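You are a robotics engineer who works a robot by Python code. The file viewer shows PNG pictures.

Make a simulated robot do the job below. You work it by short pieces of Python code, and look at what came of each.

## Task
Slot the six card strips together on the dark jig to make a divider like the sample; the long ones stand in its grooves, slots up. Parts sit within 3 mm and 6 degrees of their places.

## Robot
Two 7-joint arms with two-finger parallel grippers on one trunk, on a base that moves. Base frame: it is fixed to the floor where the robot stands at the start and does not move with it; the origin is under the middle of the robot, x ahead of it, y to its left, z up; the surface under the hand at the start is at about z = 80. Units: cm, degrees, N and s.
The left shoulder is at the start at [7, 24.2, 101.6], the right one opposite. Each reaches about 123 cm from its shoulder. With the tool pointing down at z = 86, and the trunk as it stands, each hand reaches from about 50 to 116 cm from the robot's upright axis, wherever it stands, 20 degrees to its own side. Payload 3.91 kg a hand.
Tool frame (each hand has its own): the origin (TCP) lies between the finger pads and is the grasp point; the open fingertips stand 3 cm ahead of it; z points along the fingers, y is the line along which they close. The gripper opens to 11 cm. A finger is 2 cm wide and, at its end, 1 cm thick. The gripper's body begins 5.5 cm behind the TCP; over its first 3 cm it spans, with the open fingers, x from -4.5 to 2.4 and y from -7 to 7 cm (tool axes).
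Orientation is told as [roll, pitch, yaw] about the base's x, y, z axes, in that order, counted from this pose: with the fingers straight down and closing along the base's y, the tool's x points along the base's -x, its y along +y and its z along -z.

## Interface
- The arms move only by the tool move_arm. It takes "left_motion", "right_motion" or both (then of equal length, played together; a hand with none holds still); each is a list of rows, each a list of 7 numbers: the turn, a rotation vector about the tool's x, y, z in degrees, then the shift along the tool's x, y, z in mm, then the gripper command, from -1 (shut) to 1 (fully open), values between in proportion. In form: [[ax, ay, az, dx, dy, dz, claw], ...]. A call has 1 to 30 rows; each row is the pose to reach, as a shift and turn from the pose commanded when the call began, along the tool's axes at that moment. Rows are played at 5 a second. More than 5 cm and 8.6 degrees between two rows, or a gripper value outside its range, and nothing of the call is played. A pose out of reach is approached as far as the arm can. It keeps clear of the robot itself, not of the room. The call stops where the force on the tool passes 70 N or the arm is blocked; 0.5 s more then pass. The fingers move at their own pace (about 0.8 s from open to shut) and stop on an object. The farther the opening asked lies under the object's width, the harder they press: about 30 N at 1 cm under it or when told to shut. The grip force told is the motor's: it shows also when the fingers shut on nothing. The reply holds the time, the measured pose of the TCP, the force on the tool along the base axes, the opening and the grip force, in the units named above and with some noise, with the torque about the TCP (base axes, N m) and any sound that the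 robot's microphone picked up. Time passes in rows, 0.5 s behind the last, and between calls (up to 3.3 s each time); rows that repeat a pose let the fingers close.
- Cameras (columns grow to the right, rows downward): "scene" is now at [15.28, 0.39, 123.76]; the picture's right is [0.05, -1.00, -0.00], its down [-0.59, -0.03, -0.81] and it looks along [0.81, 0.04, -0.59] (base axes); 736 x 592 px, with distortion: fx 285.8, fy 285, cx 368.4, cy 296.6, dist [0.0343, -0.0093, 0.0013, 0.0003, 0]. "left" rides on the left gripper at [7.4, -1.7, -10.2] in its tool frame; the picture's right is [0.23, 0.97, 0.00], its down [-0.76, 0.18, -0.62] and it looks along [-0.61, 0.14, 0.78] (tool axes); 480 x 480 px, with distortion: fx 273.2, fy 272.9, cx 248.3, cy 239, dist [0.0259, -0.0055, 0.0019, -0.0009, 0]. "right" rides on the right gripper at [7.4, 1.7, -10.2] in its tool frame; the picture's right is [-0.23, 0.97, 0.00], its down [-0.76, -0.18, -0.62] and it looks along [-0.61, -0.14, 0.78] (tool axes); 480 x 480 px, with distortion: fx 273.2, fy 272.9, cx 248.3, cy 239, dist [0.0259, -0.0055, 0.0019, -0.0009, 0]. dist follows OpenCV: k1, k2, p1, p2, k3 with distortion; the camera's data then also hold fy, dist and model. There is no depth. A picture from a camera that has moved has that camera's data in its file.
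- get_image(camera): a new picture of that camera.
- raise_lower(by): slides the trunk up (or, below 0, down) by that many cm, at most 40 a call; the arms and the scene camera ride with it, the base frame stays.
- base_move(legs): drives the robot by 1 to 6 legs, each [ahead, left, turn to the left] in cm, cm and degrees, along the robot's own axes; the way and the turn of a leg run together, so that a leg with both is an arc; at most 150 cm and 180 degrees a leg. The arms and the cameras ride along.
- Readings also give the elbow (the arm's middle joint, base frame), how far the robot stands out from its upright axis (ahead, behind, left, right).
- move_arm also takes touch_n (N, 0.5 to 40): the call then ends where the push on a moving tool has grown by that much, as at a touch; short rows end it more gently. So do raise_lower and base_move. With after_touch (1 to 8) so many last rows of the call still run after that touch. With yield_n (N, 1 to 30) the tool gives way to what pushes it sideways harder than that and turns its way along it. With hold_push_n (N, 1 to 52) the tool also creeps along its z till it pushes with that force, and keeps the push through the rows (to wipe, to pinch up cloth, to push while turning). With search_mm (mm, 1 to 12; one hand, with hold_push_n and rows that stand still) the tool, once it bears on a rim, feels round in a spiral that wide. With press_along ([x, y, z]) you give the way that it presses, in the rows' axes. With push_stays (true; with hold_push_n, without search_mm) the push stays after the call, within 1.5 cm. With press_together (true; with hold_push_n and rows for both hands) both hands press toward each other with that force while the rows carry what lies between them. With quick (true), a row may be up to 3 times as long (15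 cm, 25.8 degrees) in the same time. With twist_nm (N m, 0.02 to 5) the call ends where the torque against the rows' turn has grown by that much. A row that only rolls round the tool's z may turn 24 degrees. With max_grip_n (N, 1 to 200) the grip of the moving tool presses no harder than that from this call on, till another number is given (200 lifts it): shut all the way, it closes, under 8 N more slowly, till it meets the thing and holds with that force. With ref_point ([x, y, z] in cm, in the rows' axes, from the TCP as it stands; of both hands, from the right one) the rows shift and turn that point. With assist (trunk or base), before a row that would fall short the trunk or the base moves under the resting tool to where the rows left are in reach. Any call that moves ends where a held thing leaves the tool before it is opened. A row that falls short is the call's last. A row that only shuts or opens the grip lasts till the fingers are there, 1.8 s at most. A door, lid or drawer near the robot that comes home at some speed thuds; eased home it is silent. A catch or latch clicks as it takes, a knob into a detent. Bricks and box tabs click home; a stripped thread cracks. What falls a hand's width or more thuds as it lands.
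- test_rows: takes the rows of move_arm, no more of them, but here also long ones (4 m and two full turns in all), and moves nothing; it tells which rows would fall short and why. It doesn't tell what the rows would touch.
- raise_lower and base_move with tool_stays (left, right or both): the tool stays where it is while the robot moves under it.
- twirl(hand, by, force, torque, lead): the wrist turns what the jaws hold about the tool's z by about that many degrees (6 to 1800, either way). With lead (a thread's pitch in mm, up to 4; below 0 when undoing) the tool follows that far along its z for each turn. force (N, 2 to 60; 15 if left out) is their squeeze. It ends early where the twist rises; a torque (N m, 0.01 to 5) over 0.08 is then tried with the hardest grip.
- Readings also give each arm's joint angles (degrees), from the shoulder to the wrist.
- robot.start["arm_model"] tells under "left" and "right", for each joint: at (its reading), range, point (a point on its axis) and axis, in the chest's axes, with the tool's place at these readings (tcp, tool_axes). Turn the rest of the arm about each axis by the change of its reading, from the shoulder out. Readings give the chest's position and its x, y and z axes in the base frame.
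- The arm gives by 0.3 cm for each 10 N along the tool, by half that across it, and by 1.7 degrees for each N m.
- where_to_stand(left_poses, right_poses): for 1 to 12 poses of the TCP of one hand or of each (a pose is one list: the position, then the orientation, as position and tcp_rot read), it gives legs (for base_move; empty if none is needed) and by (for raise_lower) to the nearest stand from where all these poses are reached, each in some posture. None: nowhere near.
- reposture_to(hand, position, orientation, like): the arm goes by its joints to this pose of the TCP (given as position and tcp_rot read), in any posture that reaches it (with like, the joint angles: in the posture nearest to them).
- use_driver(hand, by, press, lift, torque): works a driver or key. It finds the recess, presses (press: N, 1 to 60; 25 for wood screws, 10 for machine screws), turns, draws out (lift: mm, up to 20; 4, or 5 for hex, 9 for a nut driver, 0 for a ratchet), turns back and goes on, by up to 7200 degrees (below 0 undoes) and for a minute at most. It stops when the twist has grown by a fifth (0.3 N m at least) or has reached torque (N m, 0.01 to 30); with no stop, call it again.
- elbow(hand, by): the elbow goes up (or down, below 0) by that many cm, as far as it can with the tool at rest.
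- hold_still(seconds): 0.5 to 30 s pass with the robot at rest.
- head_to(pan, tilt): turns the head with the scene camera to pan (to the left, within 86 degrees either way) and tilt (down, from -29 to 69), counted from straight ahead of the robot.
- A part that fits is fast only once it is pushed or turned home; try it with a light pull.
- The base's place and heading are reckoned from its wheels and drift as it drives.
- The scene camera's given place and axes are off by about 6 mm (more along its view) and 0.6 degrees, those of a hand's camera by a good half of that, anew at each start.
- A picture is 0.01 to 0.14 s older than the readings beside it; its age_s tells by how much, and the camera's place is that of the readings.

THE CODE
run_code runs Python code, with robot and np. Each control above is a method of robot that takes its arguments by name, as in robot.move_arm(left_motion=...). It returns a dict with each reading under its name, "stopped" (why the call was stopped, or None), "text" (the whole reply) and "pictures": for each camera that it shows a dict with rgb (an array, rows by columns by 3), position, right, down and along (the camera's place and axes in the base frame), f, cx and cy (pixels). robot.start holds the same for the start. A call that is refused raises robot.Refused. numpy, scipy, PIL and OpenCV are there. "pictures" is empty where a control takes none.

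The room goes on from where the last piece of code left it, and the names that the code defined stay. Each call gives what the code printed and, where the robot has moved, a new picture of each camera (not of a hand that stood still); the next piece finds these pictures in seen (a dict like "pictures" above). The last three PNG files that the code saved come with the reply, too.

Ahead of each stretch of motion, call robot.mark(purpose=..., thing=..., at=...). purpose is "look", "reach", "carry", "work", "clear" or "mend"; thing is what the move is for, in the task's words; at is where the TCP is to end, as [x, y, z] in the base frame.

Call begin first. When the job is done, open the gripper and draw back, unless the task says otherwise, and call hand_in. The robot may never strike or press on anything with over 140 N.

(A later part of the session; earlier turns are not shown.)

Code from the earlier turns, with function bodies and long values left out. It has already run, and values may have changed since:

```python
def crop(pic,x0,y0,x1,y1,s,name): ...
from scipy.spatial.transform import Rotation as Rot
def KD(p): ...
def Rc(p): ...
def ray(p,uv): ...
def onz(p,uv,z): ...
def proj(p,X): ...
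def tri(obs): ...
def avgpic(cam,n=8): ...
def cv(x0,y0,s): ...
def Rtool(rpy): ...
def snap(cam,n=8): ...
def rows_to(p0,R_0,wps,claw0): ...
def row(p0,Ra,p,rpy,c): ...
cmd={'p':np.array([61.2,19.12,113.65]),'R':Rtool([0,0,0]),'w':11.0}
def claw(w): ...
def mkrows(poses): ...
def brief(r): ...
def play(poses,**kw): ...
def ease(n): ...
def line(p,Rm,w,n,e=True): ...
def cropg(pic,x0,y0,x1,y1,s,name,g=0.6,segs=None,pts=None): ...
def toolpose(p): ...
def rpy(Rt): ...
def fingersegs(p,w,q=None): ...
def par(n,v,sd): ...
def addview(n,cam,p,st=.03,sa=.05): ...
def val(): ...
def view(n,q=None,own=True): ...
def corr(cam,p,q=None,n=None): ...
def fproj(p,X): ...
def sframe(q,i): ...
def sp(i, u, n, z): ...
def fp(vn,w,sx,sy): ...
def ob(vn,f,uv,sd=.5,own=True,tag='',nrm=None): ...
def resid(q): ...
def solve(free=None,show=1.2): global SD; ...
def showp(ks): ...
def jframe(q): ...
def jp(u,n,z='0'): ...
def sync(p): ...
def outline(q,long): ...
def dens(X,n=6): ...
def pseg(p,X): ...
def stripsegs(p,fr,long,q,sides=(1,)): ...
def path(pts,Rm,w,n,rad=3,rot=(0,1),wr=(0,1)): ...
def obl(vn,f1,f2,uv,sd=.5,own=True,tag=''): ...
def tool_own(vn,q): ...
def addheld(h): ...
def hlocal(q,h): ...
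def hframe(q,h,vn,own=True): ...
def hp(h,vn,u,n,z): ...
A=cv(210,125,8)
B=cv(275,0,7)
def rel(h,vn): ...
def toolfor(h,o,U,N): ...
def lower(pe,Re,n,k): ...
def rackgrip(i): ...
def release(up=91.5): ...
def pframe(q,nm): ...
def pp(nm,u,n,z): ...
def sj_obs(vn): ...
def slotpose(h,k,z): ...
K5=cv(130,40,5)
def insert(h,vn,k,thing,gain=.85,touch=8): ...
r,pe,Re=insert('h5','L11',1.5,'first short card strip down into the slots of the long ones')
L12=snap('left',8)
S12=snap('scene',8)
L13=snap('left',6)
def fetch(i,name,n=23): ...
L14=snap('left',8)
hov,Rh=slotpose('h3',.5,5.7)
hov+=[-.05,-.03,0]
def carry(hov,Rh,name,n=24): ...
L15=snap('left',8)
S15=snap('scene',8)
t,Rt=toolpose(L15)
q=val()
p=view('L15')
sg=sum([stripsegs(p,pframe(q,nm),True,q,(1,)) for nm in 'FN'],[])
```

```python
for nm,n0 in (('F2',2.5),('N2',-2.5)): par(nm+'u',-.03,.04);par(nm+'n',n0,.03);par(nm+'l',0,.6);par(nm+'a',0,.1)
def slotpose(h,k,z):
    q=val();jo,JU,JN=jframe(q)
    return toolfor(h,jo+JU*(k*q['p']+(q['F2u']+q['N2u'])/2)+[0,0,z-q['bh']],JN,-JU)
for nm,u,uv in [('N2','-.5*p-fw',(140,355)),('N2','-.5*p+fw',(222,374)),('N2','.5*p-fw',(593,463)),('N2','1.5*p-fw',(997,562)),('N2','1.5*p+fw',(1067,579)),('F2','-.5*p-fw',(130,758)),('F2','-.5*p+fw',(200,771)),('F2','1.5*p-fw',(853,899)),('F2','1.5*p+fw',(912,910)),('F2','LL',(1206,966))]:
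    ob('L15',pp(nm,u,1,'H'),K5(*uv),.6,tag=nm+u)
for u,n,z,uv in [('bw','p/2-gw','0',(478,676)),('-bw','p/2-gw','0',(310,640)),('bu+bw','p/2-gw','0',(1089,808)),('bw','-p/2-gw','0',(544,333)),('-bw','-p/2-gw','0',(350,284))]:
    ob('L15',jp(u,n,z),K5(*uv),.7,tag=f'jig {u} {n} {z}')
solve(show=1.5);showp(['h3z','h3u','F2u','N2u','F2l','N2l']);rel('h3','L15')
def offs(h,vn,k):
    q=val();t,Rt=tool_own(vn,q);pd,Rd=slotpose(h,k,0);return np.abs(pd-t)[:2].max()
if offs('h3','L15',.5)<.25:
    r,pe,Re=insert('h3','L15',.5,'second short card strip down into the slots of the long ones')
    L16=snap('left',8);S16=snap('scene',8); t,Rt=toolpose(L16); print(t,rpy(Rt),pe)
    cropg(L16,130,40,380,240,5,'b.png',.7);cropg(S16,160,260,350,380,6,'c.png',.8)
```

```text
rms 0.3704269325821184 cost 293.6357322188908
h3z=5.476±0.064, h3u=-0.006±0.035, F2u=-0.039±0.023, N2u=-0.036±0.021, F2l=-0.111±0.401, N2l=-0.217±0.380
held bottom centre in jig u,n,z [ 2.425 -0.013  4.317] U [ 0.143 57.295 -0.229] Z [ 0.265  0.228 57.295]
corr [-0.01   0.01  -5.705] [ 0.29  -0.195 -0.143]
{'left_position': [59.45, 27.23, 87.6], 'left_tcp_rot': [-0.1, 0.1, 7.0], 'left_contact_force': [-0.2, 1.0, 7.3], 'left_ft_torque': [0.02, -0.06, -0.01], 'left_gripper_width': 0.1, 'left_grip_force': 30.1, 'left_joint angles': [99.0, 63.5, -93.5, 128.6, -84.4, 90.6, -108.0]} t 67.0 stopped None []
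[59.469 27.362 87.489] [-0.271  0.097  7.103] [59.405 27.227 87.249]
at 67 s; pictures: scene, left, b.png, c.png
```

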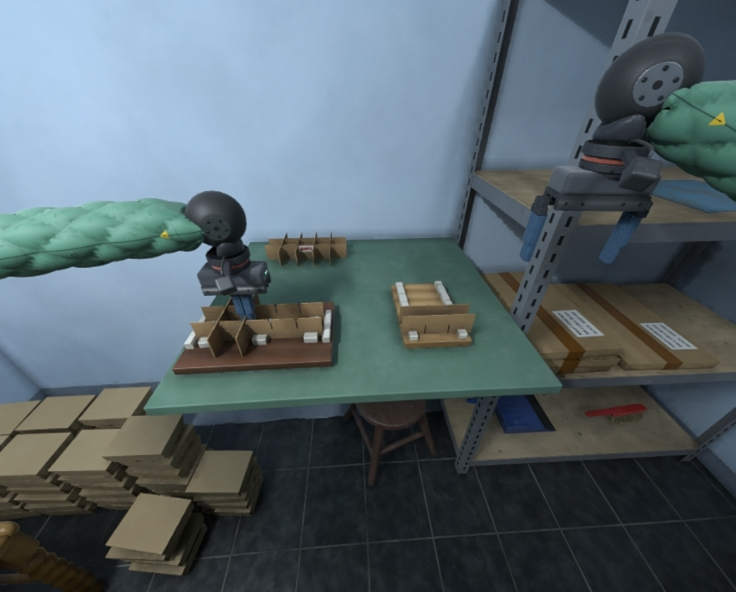

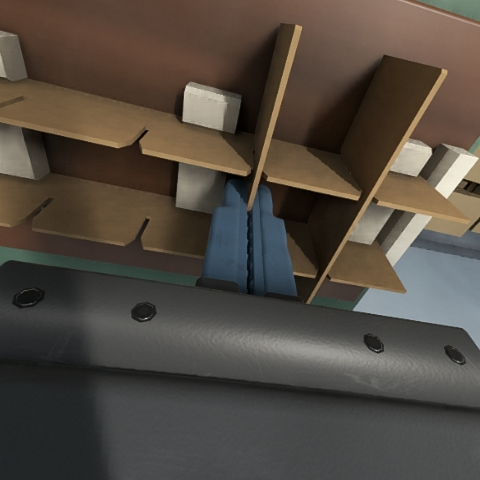

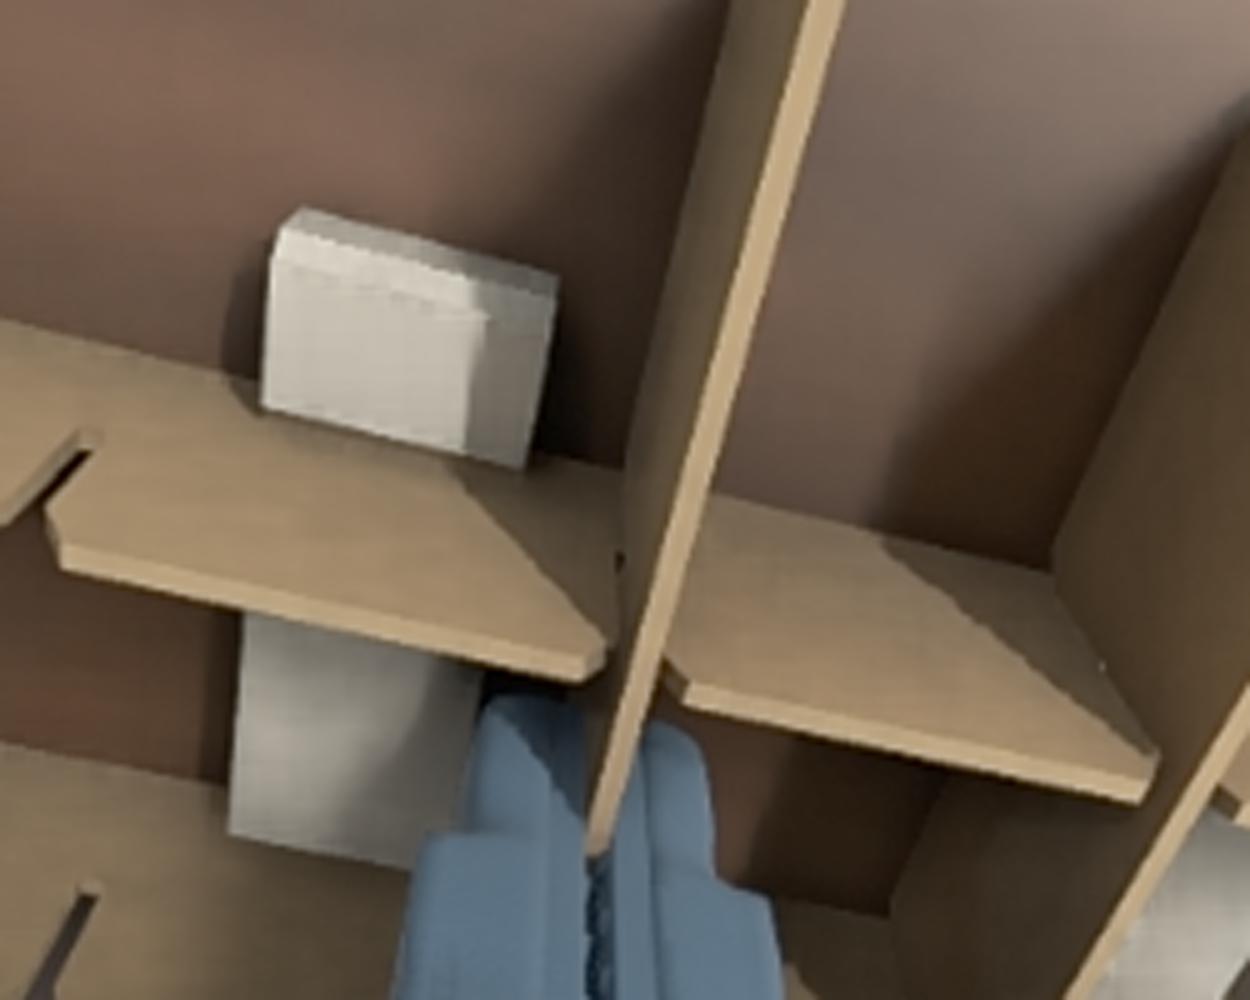

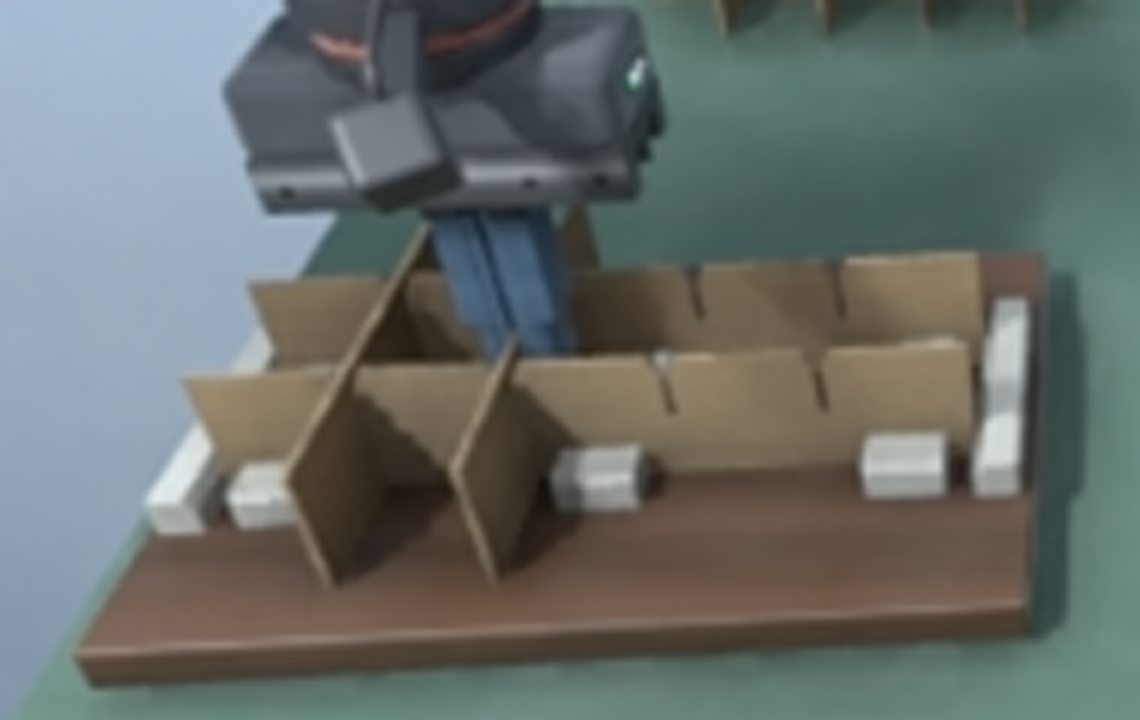

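```python
r=release()
L17=snap('left',6);S17=snap('scene',6)
def fetch(i,name,n=22):
    tg,Rg=rackgrip(i);tg[2]=87.2;tg[:2]+=[-.03,-.05];print(tg)
    ps=path([[*cmd['p'][:2],93.],[*tg[:2],93.5],tg],Rg,2.0,n,[(1.5,5),(7,2.2)],(.0,.7))
    robot.mark(purpose='reach',thing=name,at=tg.round(2).tolist())
    return play(ps+[(tg,Rg,0.9),(tg,Rg,0.0)])
r=fetch(2,'third short card strip')
L18=snap('left',8); t,Rt=toolpose(L18); print(t,rpy(Rt))
cropg(L17,0,0,480,300,2,'a.png',.7);cropg(L18,210,125,360,215,8,'b.png',.5);cropg(L18,275,0,445,80,7,'c.png',.55)
```

```text
{'left_position': [59.39, 27.23, 91.51], 'left_tcp_rot': [-0.3, 0.1, 6.5], 'left_contact_force': [0.5, -0.2, -0.5], 'left_ft_torque': [0.04, -0.01, 0.0], 'left_gripper_width': 1.89, 'left_grip_force': 0.0, 'left_joint angles': [101.1, 63.3, -91.0, 127.9, -80.8, 93.6, -108.5]} t 69.5 stopped None []
[ 64.545 -11.396  87.2  ]
{'left_position': [64.49, -11.31, 87.36], 'left_tcp_rot': [0.0, 0.1, 96.8], 'left_contact_force': [-0.3, -0.2, -1.5], 'left_mean force': [-0.1, 0.3, 0.21], 'left_ft_torque': [0.0, -0.01, 0.0], 'left_gripper_width': 0.12, 'left_grip_force': 30.4, 'left_joint angles': [102.2, 19.1, -97.4, 108.5, -80.5, 83.0, 4.9]} t 75.8 stopped None [('left_mean force', [-0.1, 0.3, 0.21]), ('right_mean force', [0.02, 0.17, -0.03])]
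[ 64.521 -11.25   87.2  ] [ 0.057  0.17  96.864]
at 76 s; pictures: scene, left, a.png, b.png, c.png
```

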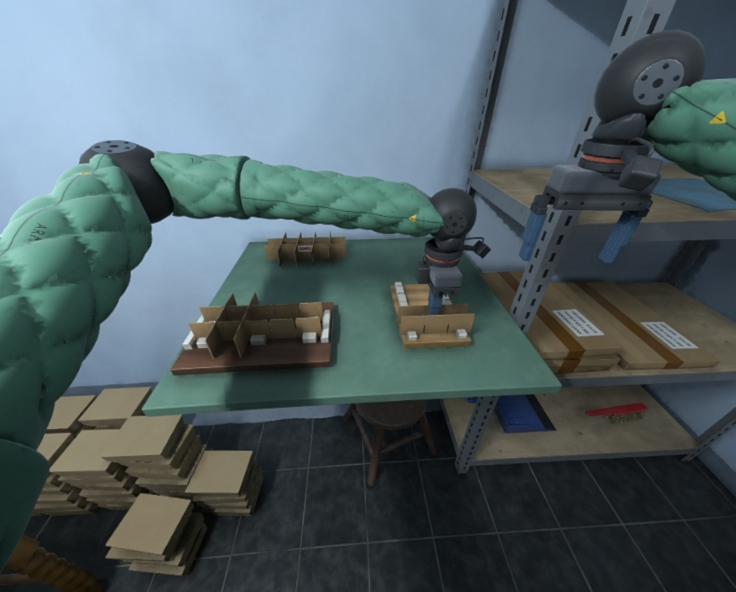

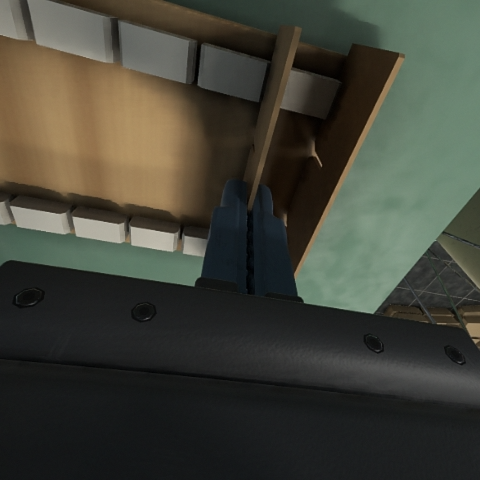

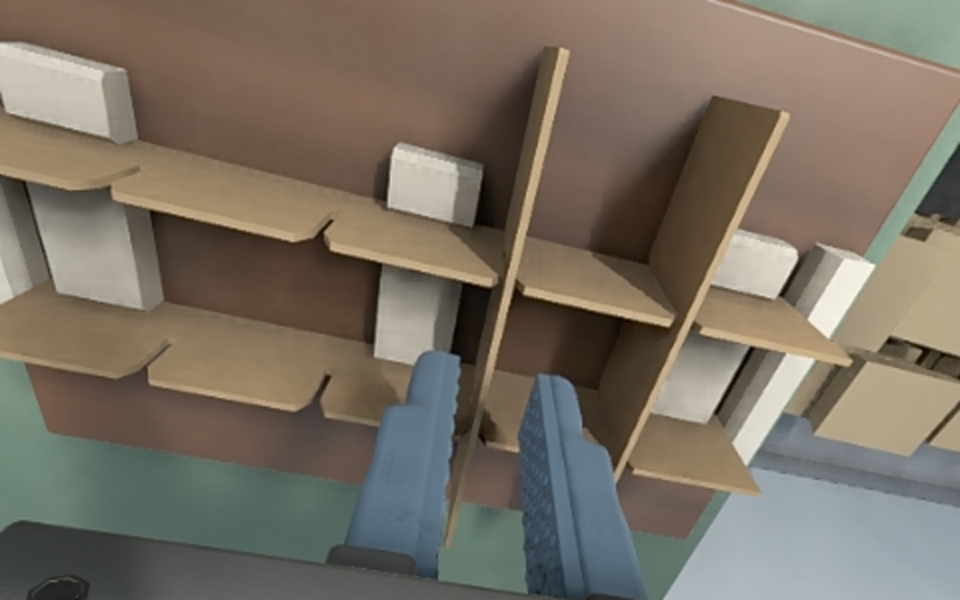

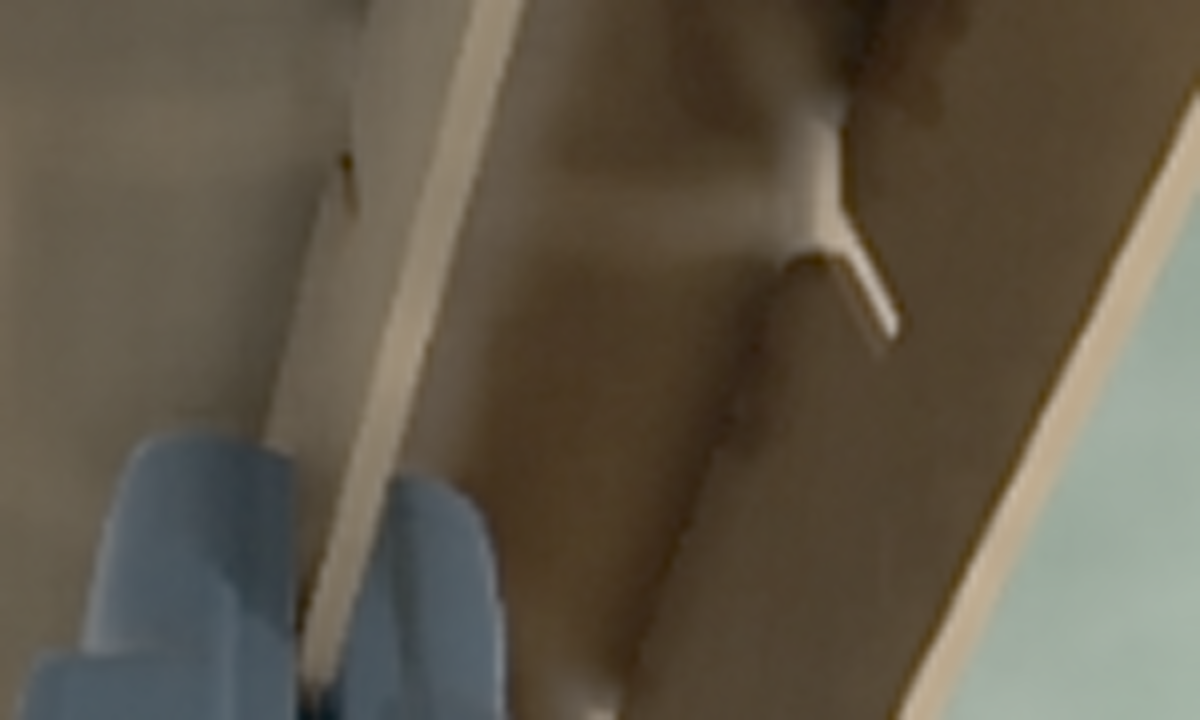

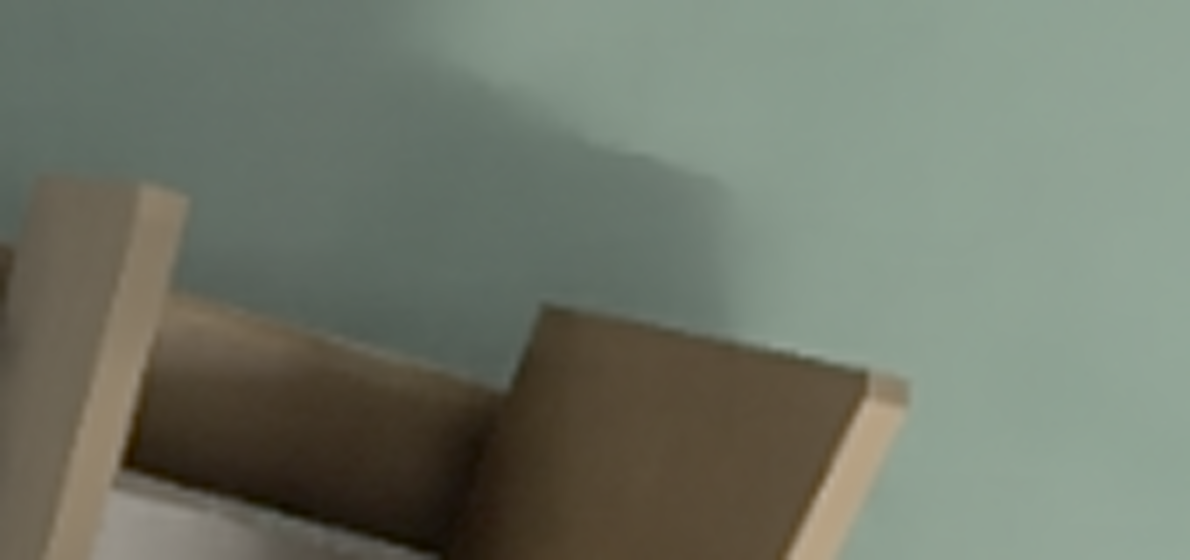

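```python
addview('L18','left',L18,.06,.08);addheld('h2');par('h2z',5.44,.07);par('h2p',0,.2)
for u,n,z,uv,sd in [('-LE',1,'H-ec',B(139,183),.7),('-LE',-1,'H-ec',B(189,198),.6),('-LE',1,'ec',B(37,175),.6),('-.5*p+sw',1,'fd',A(340,156),1.2)]:
    ob('L18',hp('h2','L18',u,n,z),uv,sd,tag=f'held {u} {n} {z}')
for i,u,n,z,uv in [(1,'-LS',1,1,B(866,396)),(1,'-LS',-1,1,B(910,408))]: ob('L18',sp(i,u,n,z),uv,tag=f'{i} {u} {z}')
solve(show=1.5);showp(['h2z','h2u','h2p','h3u','x1','y1'])
hov,Rh=slotpose('h2',-.5,5.7);hov+=[-.05,-.03,0];print(hov,rpy(Rh))
def carry(hov,Rh,name,n=23,z0=95.5):
    ps=path([[*cmd['p'][:2],z0],[*hov[:2],96],hov],Rh,0,n,[(3,6),(8,2.2)],(.29,.92))
    robot.mark(purpose='carry',thing=name,at=hov.round(2).tolist())
    return play(ps)
r=carry(hov,Rh,'third short card strip to the third slots')
L19=snap('left',8);S19=snap('scene',8); t,Rt=toolpose(L19); print(t,rpy(Rt))
addview('L19','left',L19,.06,.08)
q=val();p=view('L19');sg=sum([stripsegs(p,pframe(q,nm),True,q,(1,)) for nm in ('F2','N2')],[])
cropg(L19,0,0,480,300,2,'a.png',.7,sg);cropg(L19,130,40,380,240,5,'b.png',.7)
```

```text
rms 0.36794682635484 cost 296.497566526033
h2z=5.438±0.064, h2u=0.041±0.032, h2p=-0.130±0.162, h3u=-0.008±0.032, x1=61.147±0.053, y1=-11.738±0.041
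[59.966 22.244 93.061] [-0.036  0.13   6.885]
{'left_position': [59.94, 22.24, 93.03], 'left_tcp_rot': [-0.2, 0.1, 7.1], 'left_contact_force': [-0.8, -0.3, 0.5], 'left_ft_torque': [0.01, 0.02, 0.0], 'left_gripper_width': 0.12, 'left_grip_force': 29.6, 'left_joint angles': [100.3, 57.4, -88.3, 126.8, -79.5, 94.6, -102.9]} t 81.3 stopped None []
[60.029 22.457 93.037] [-0.303  0.189  7.204]
at 81 s; pictures: scene, left, a.png, b.png
```

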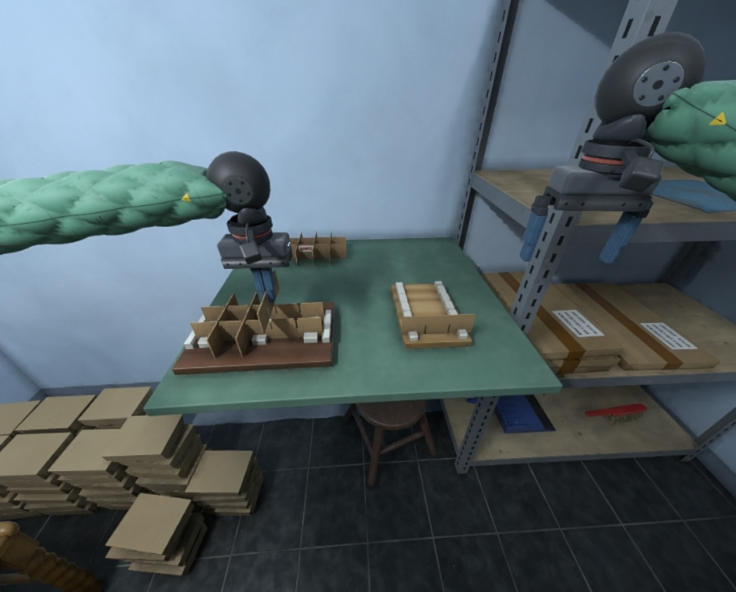

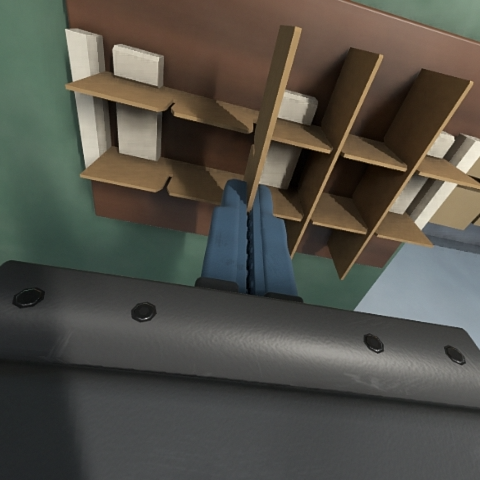

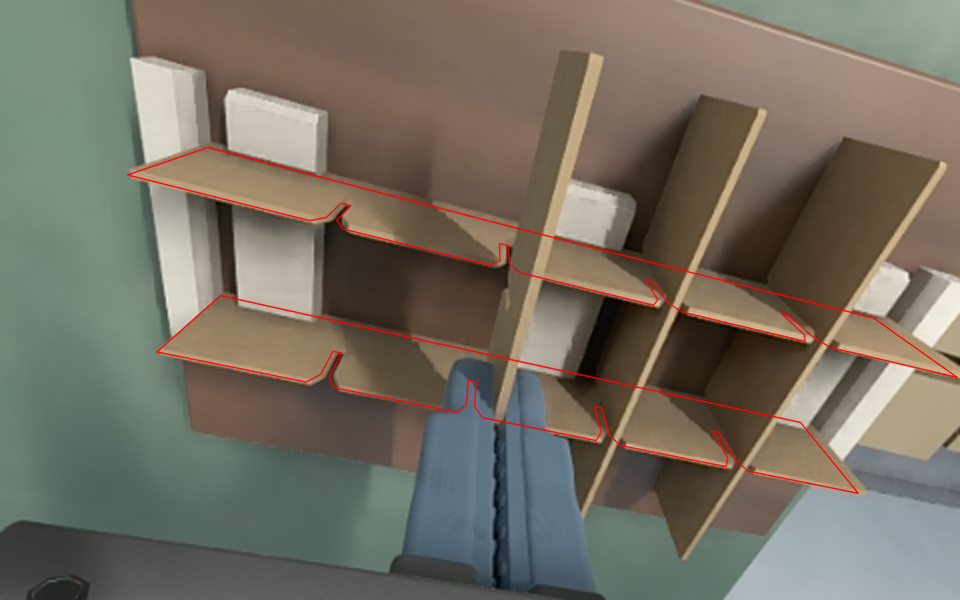

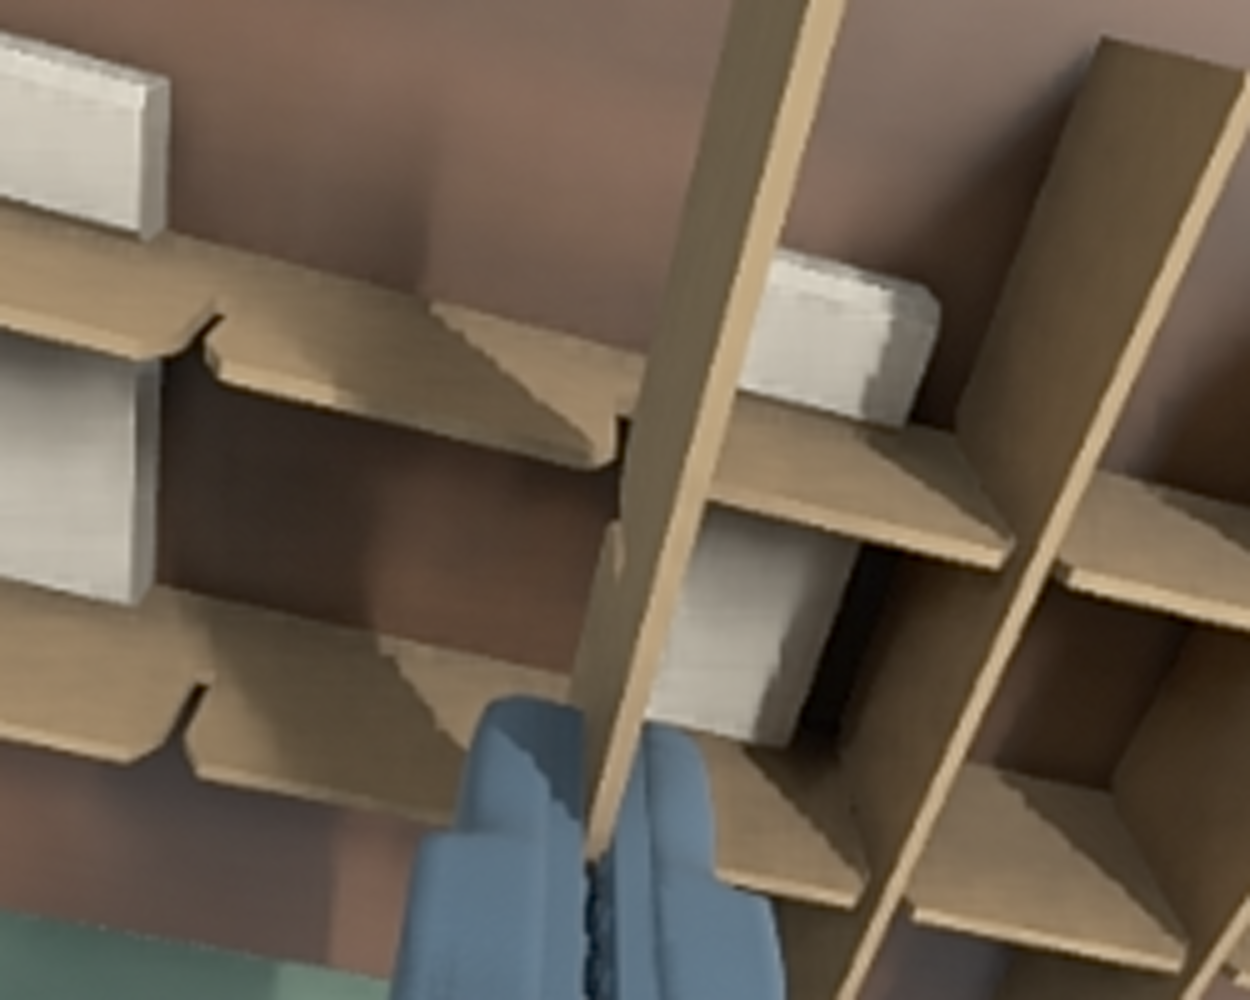

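```python
for nm,u,uv in [('N2','-1.5*p-fw',(137,362)),('N2','-1.5*p+fw',(219,381)),('N2','-.5*p-fw',(594,470)),('N2','.5*p-fw',(999,570)),('N2','.5*p+fw',(1067,586)),('F2','-1.5*p-fw',(128,763)),('F2','-1.5*p+fw',(198,777)),('F2','.5*p-fw',(853,907)),('F2','.5*p+fw',(913,919)),('F2','1.5*p-fw',(1177,972))]:
    ob('L19',pp(nm,u,1,'H'),K5(*uv),.6,tag=nm+u)
for u,n,z,uv in [('-bu+bw','p/2-gw','0',(131,605)),('bw','p/2-gw','0',(783,747)),('-bu+bw','-p/2-gw','0',(137,233)),('-bu+bw','-bl','-bh',(170,78))]:
    ob('L19',jp(u,n,z),K5(*uv),.7,tag=f'jig {u} {n} {z}')
solve(show=1.5);showp(['h2z','h2u','F2u','N2u','F2l','N2l']);rel('h2','L19')
if offs('h2','L19',-.5)<.25:
    r,pe,Re=insert('h2','L19',-.5,'third short card strip down into the slots of the long ones',touch=10)
    L20=snap('left',8);S20=snap('scene',8); t,Rt=toolpose(L20); print(t,rpy(Rt),pe)
    cropg(L20,130,40,380,240,5,'b.png',.7);cropg(S20,160,260,350,380,6,'c.png',.8)
```

```text
rms 0.3681000722377921 cost 311.94629606423075
h2z=5.439±0.064, h2u=0.046±0.032, F2u=-0.027±0.019, N2u=-0.025±0.017, F2l=-0.009±0.370, N2l=-0.101±0.354
held bottom centre in jig u,n,z [-2.547  0.018  4.232] U [ 0.287 57.295 -0.059] Z [ 0.309  0.058 57.295]
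corr [-0.022 -0.011 -5.624] [ 0.313 -0.021 -0.287]
{'left_position': [60.03, 22.15, 87.55], 'left_tcp_rot': [-0.3, 0.1, 6.7], 'left_contact_force': [-1.3, -1.1, 2.7], 'left_ft_torque': [-0.04, 0.02, 0.04], 'left_gripper_width': 0.12, 'left_grip_force': 30.1, 'left_joint angles': [96.7, 57.9, -90.9, 128.0, -84.5, 91.1, -103.2]} t 85.1 stopped None []
[59.92  22.327 87.454] [-0.31   0.208  6.652] [59.948 22.235 87.307]
at 85 s; pictures: scene, left, b.png, c.png
```

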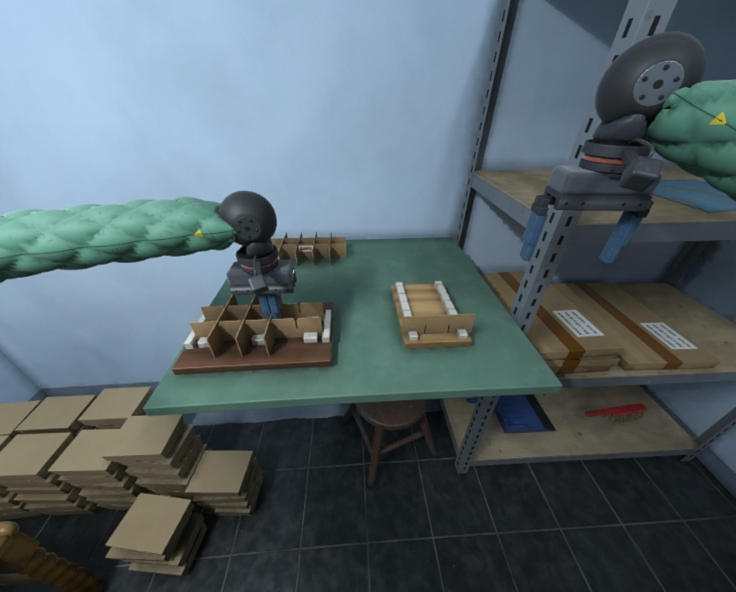

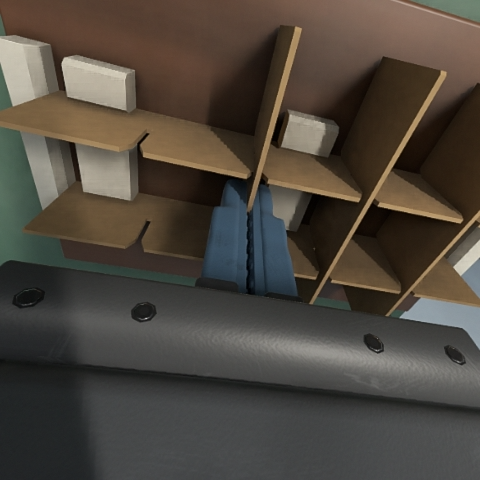

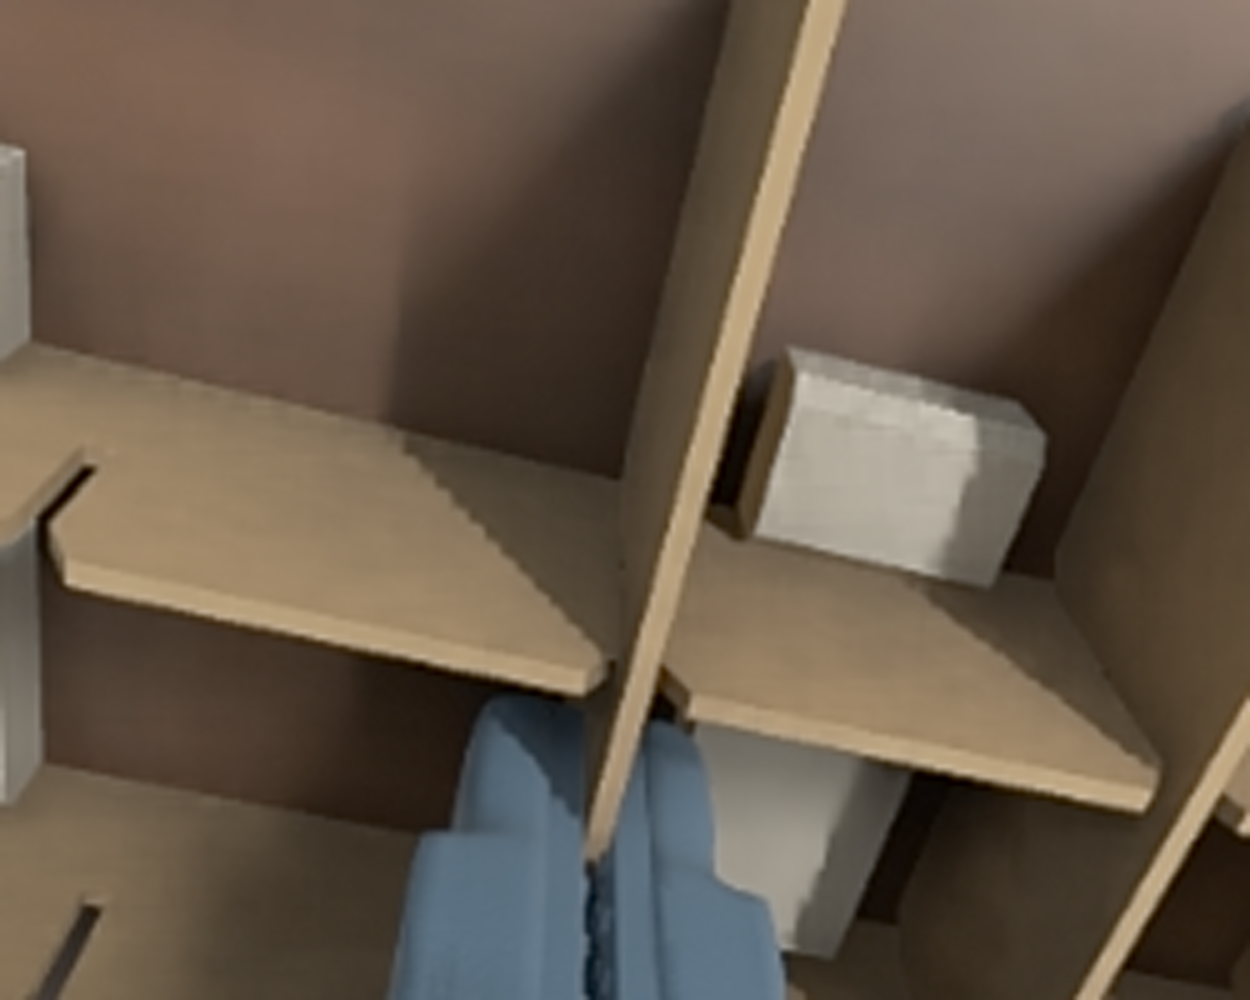

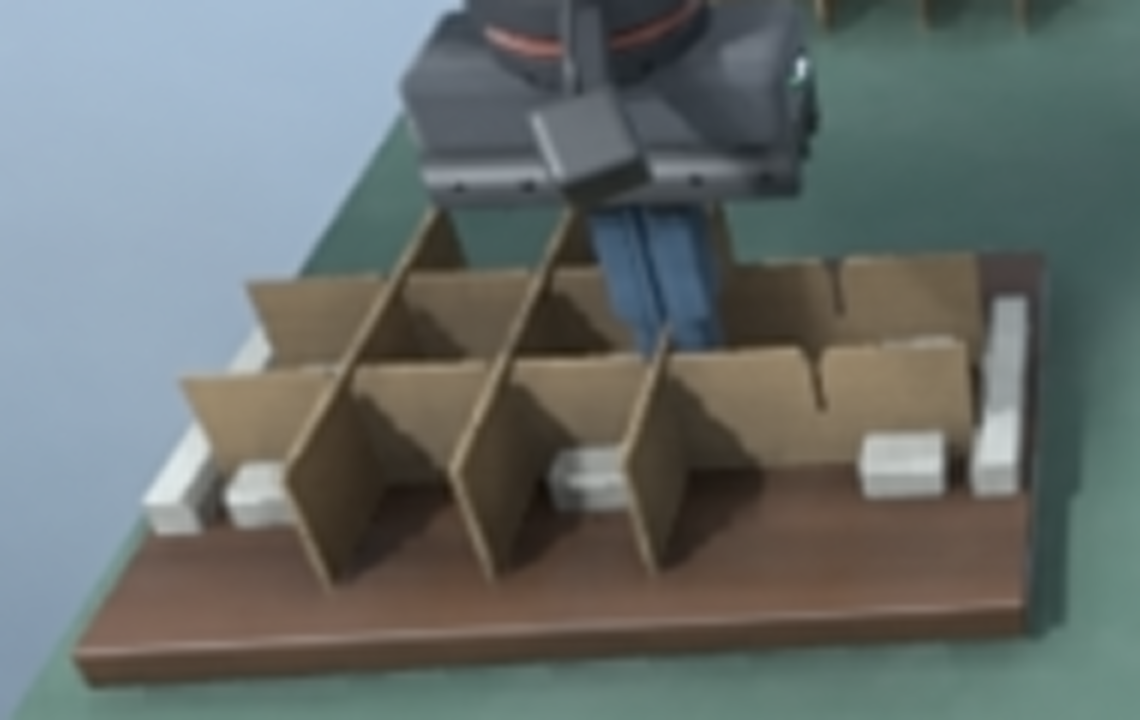

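```python
r=release()
L21=snap('left',6)
tg,Rg=rackgrip(1);tg[2]=87.2;tg[:2]+=[-.02,-.05];print(tg)
ps=path([[*cmd['p'][:2],93.],[*tg[:2],93.],tg],Rg,2.0,21,[(1.5,5),(6,2.0)],(.0,.72))
tt=robot.test_rows(left_motion=mkrows(ps))['text'];print(tt)
if 'every row' in tt:
    robot.mark(purpose='reach',thing='fourth short card strip',at=tg.round(2).tolist())
    r=play(ps+[(tg,Rg,0.9),(tg,Rg,0.0)])
    L22=snap('left',8); t,Rt=toolpose(L22); print(t,rpy(Rt))
    cropg(L21,0,0,480,300,2,'a.png',.7);cropg(L22,210,125,360,215,8,'b.png',.5);cropg(L22,275,0,445,80,7,'c.png',.55)
```

```text
{'left_position': [59.99, 22.17, 91.52], 'left_tcp_rot': [-0.3, 0.2, 6.7], 'left_contact_force': [0.2, 0.0, -0.1], 'left_ft_torque': [-0.01, -0.02, 0.03], 'left_gripper_width': 1.89, 'left_grip_force': 0.1, 'left_joint angles': [98.9, 57.5, -88.4, 127.2, -80.9, 94.0, -103.3]} t 86.9 stopped None []
[ 61.14  -11.775  87.2  ]
every row is in reach
{'left_position': [61.19, -11.86, 87.27], 'left_tcp_rot': [0.3, 0.2, 96.7], 'left_contact_force': [1.4, -0.3, 1.5], 'left_mean force': [-0.05, -0.22, 1.19], 'left_ft_torque': [-0.06, -0.03, 0.01], 'left_gripper_width': 0.08, 'left_grip_force': 30.1, 'left_joint angles': [101.2, 19.1, -95.9, 112.2, -81.3, 83.6, 8.9]} t 92.5 stopped None [('left_mean force', [-0.05, -0.22, 1.19]), ('right_mean force', [0.22, 0.11, 0.18])]
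[ 61.058 -11.778  87.162] [ 0.28   0.364 96.854]
at 93 s; pictures: scene, left, a.png, b.png, c.png
```

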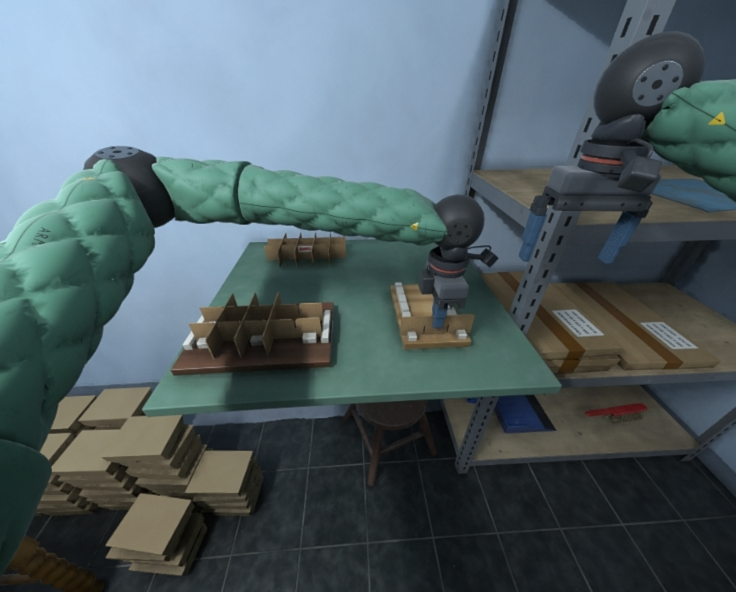

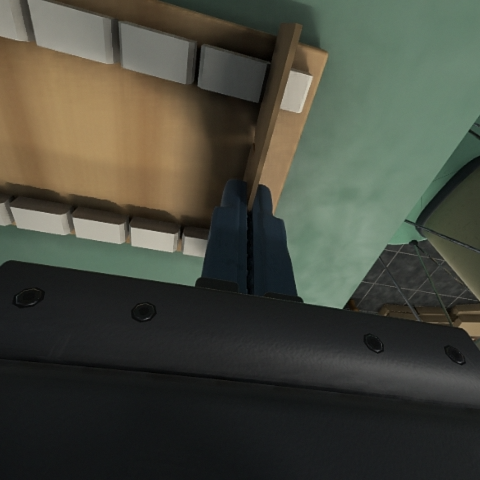

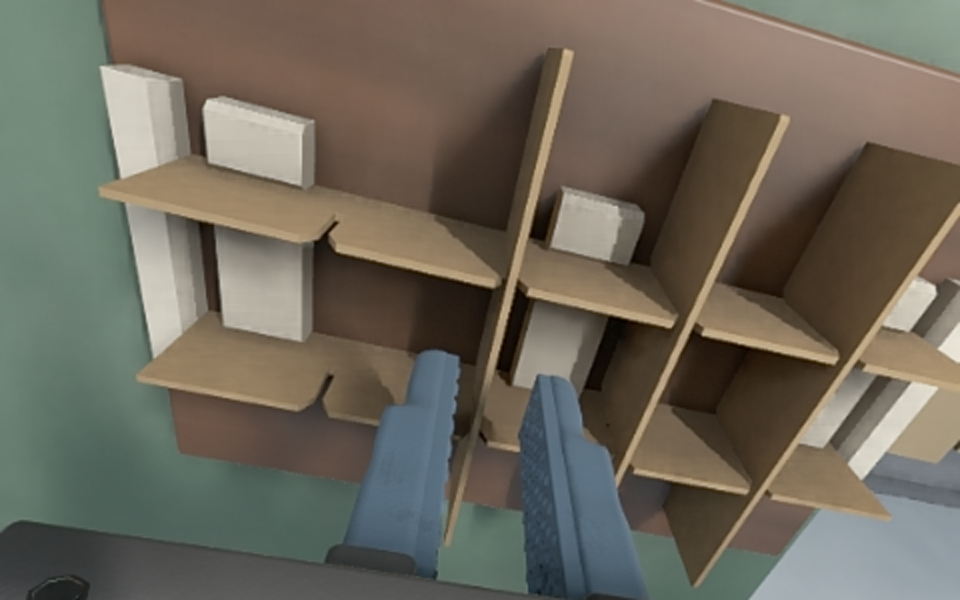

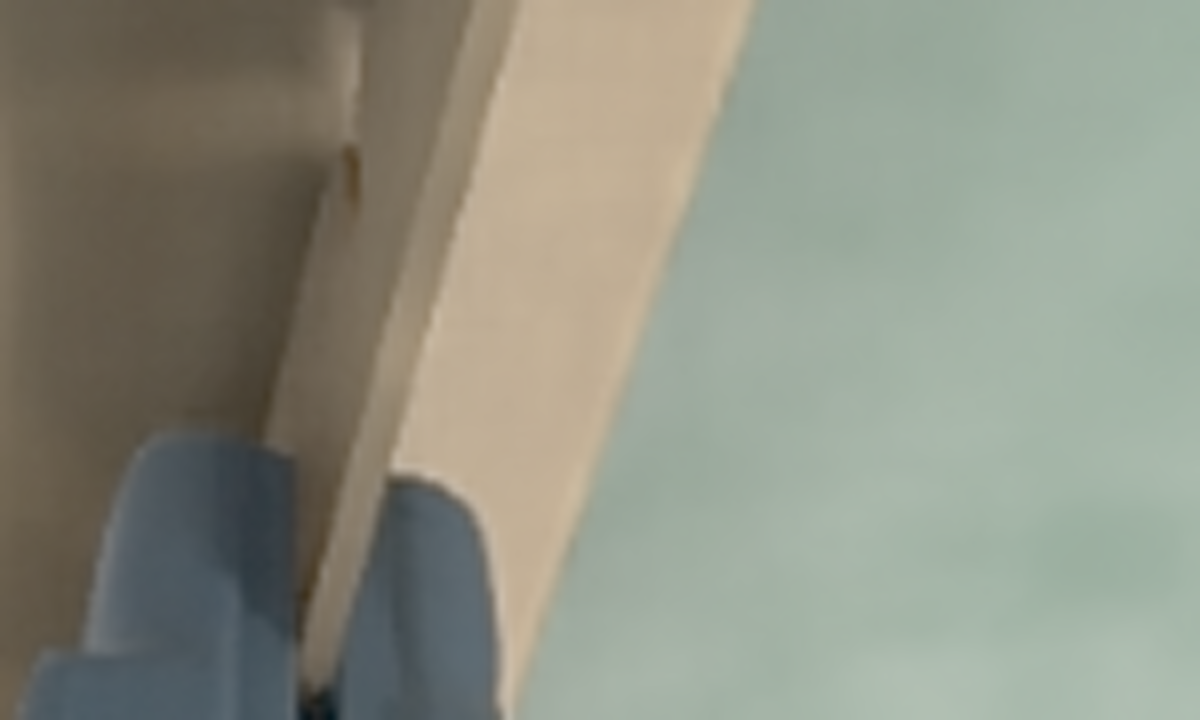

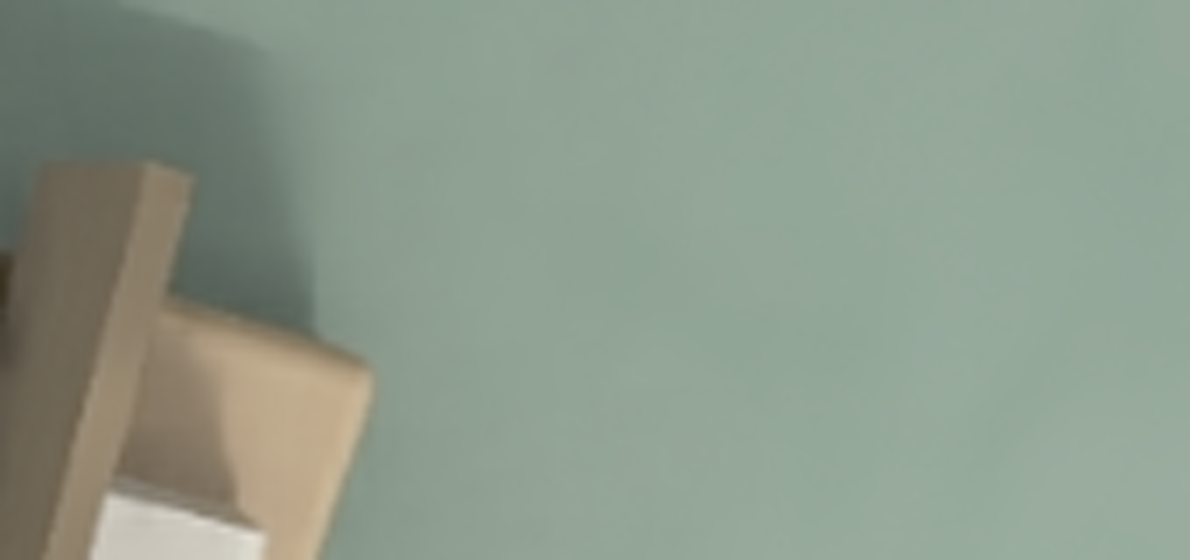

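```python
addview('L22','left',L22,.06,.08);addheld('h1');par('h1z',5.39,.07);par('h1p',-.2,.2)
for u,n,z,uv,sd in [('-LE',1,'H-ec',B(144,160),.7),('-LE',-1,'H-ec',B(193,176),.6),('-LE',1,'ec',B(40,163),.6),('-.5*p+sw',1,'fd',A(342,146),1.2)]:
    ob('L22',hp('h1','L22',u,n,z),uv,sd,tag=f'held {u} {n} {z}')
solve(show=1.5);showp(['h1z','h1u','h1p'])
hov,Rh=slotpose('h1',-1.5,5.7);hov+=[-.06,-.02,0];print(hov,rpy(Rh))
ps=path([[*cmd['p'][:2],93.3],[*hov[:2],96],hov],Rh,0,22,[(2.8,6),(7,2.2)],(.27,.92))
robot.mark(purpose='carry',thing='fourth short card strip to the rightmost slots',at=hov.round(2).tolist())
r=play(ps)
L23=snap('left',8);S23=snap('scene',8); t,Rt=toolpose(L23); print(t,rpy(Rt))
addview('L23','left',L23,.06,.08)
q=val();p=view('L23');sg=sum([stripsegs(p,pframe(q,nm),True,q,(1,)) for nm in ('F2','N2')],[])
cropg(L23,0,0,480,300,2,'a.png',.7,sg);cropg(L23,130,40,380,240,5,'b.png',.7);cropg(L23,275,0,445,80,7,'c.png',.7)
```

```text
rms 0.36683222835690427 cost 313.68623912440916
h1z=5.401±0.063, h1u=-0.022±0.030, h1p=-0.323±0.162
[60.621 17.337 93.027] [-0.062  0.323  6.856]
{'left_position': [60.75, 17.44, 93.09], 'left_tcp_rot': [0.0, 0.5, 6.9], 'left_contact_force': [0.4, -0.2, 0.1], 'left_ft_torque': [0.02, -0.01, -0.01], 'left_gripper_width': 0.07, 'left_grip_force': 30.4, 'left_joint angles': [98.9, 51.6, -86.7, 125.4, -79.5, 95.0, -98.7]} t 97.2 stopped None []
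[60.675 17.359 92.934] [-0.101  0.725  6.866]
at 97 s; pictures: scene, left, a.png, b.png, c.png
```

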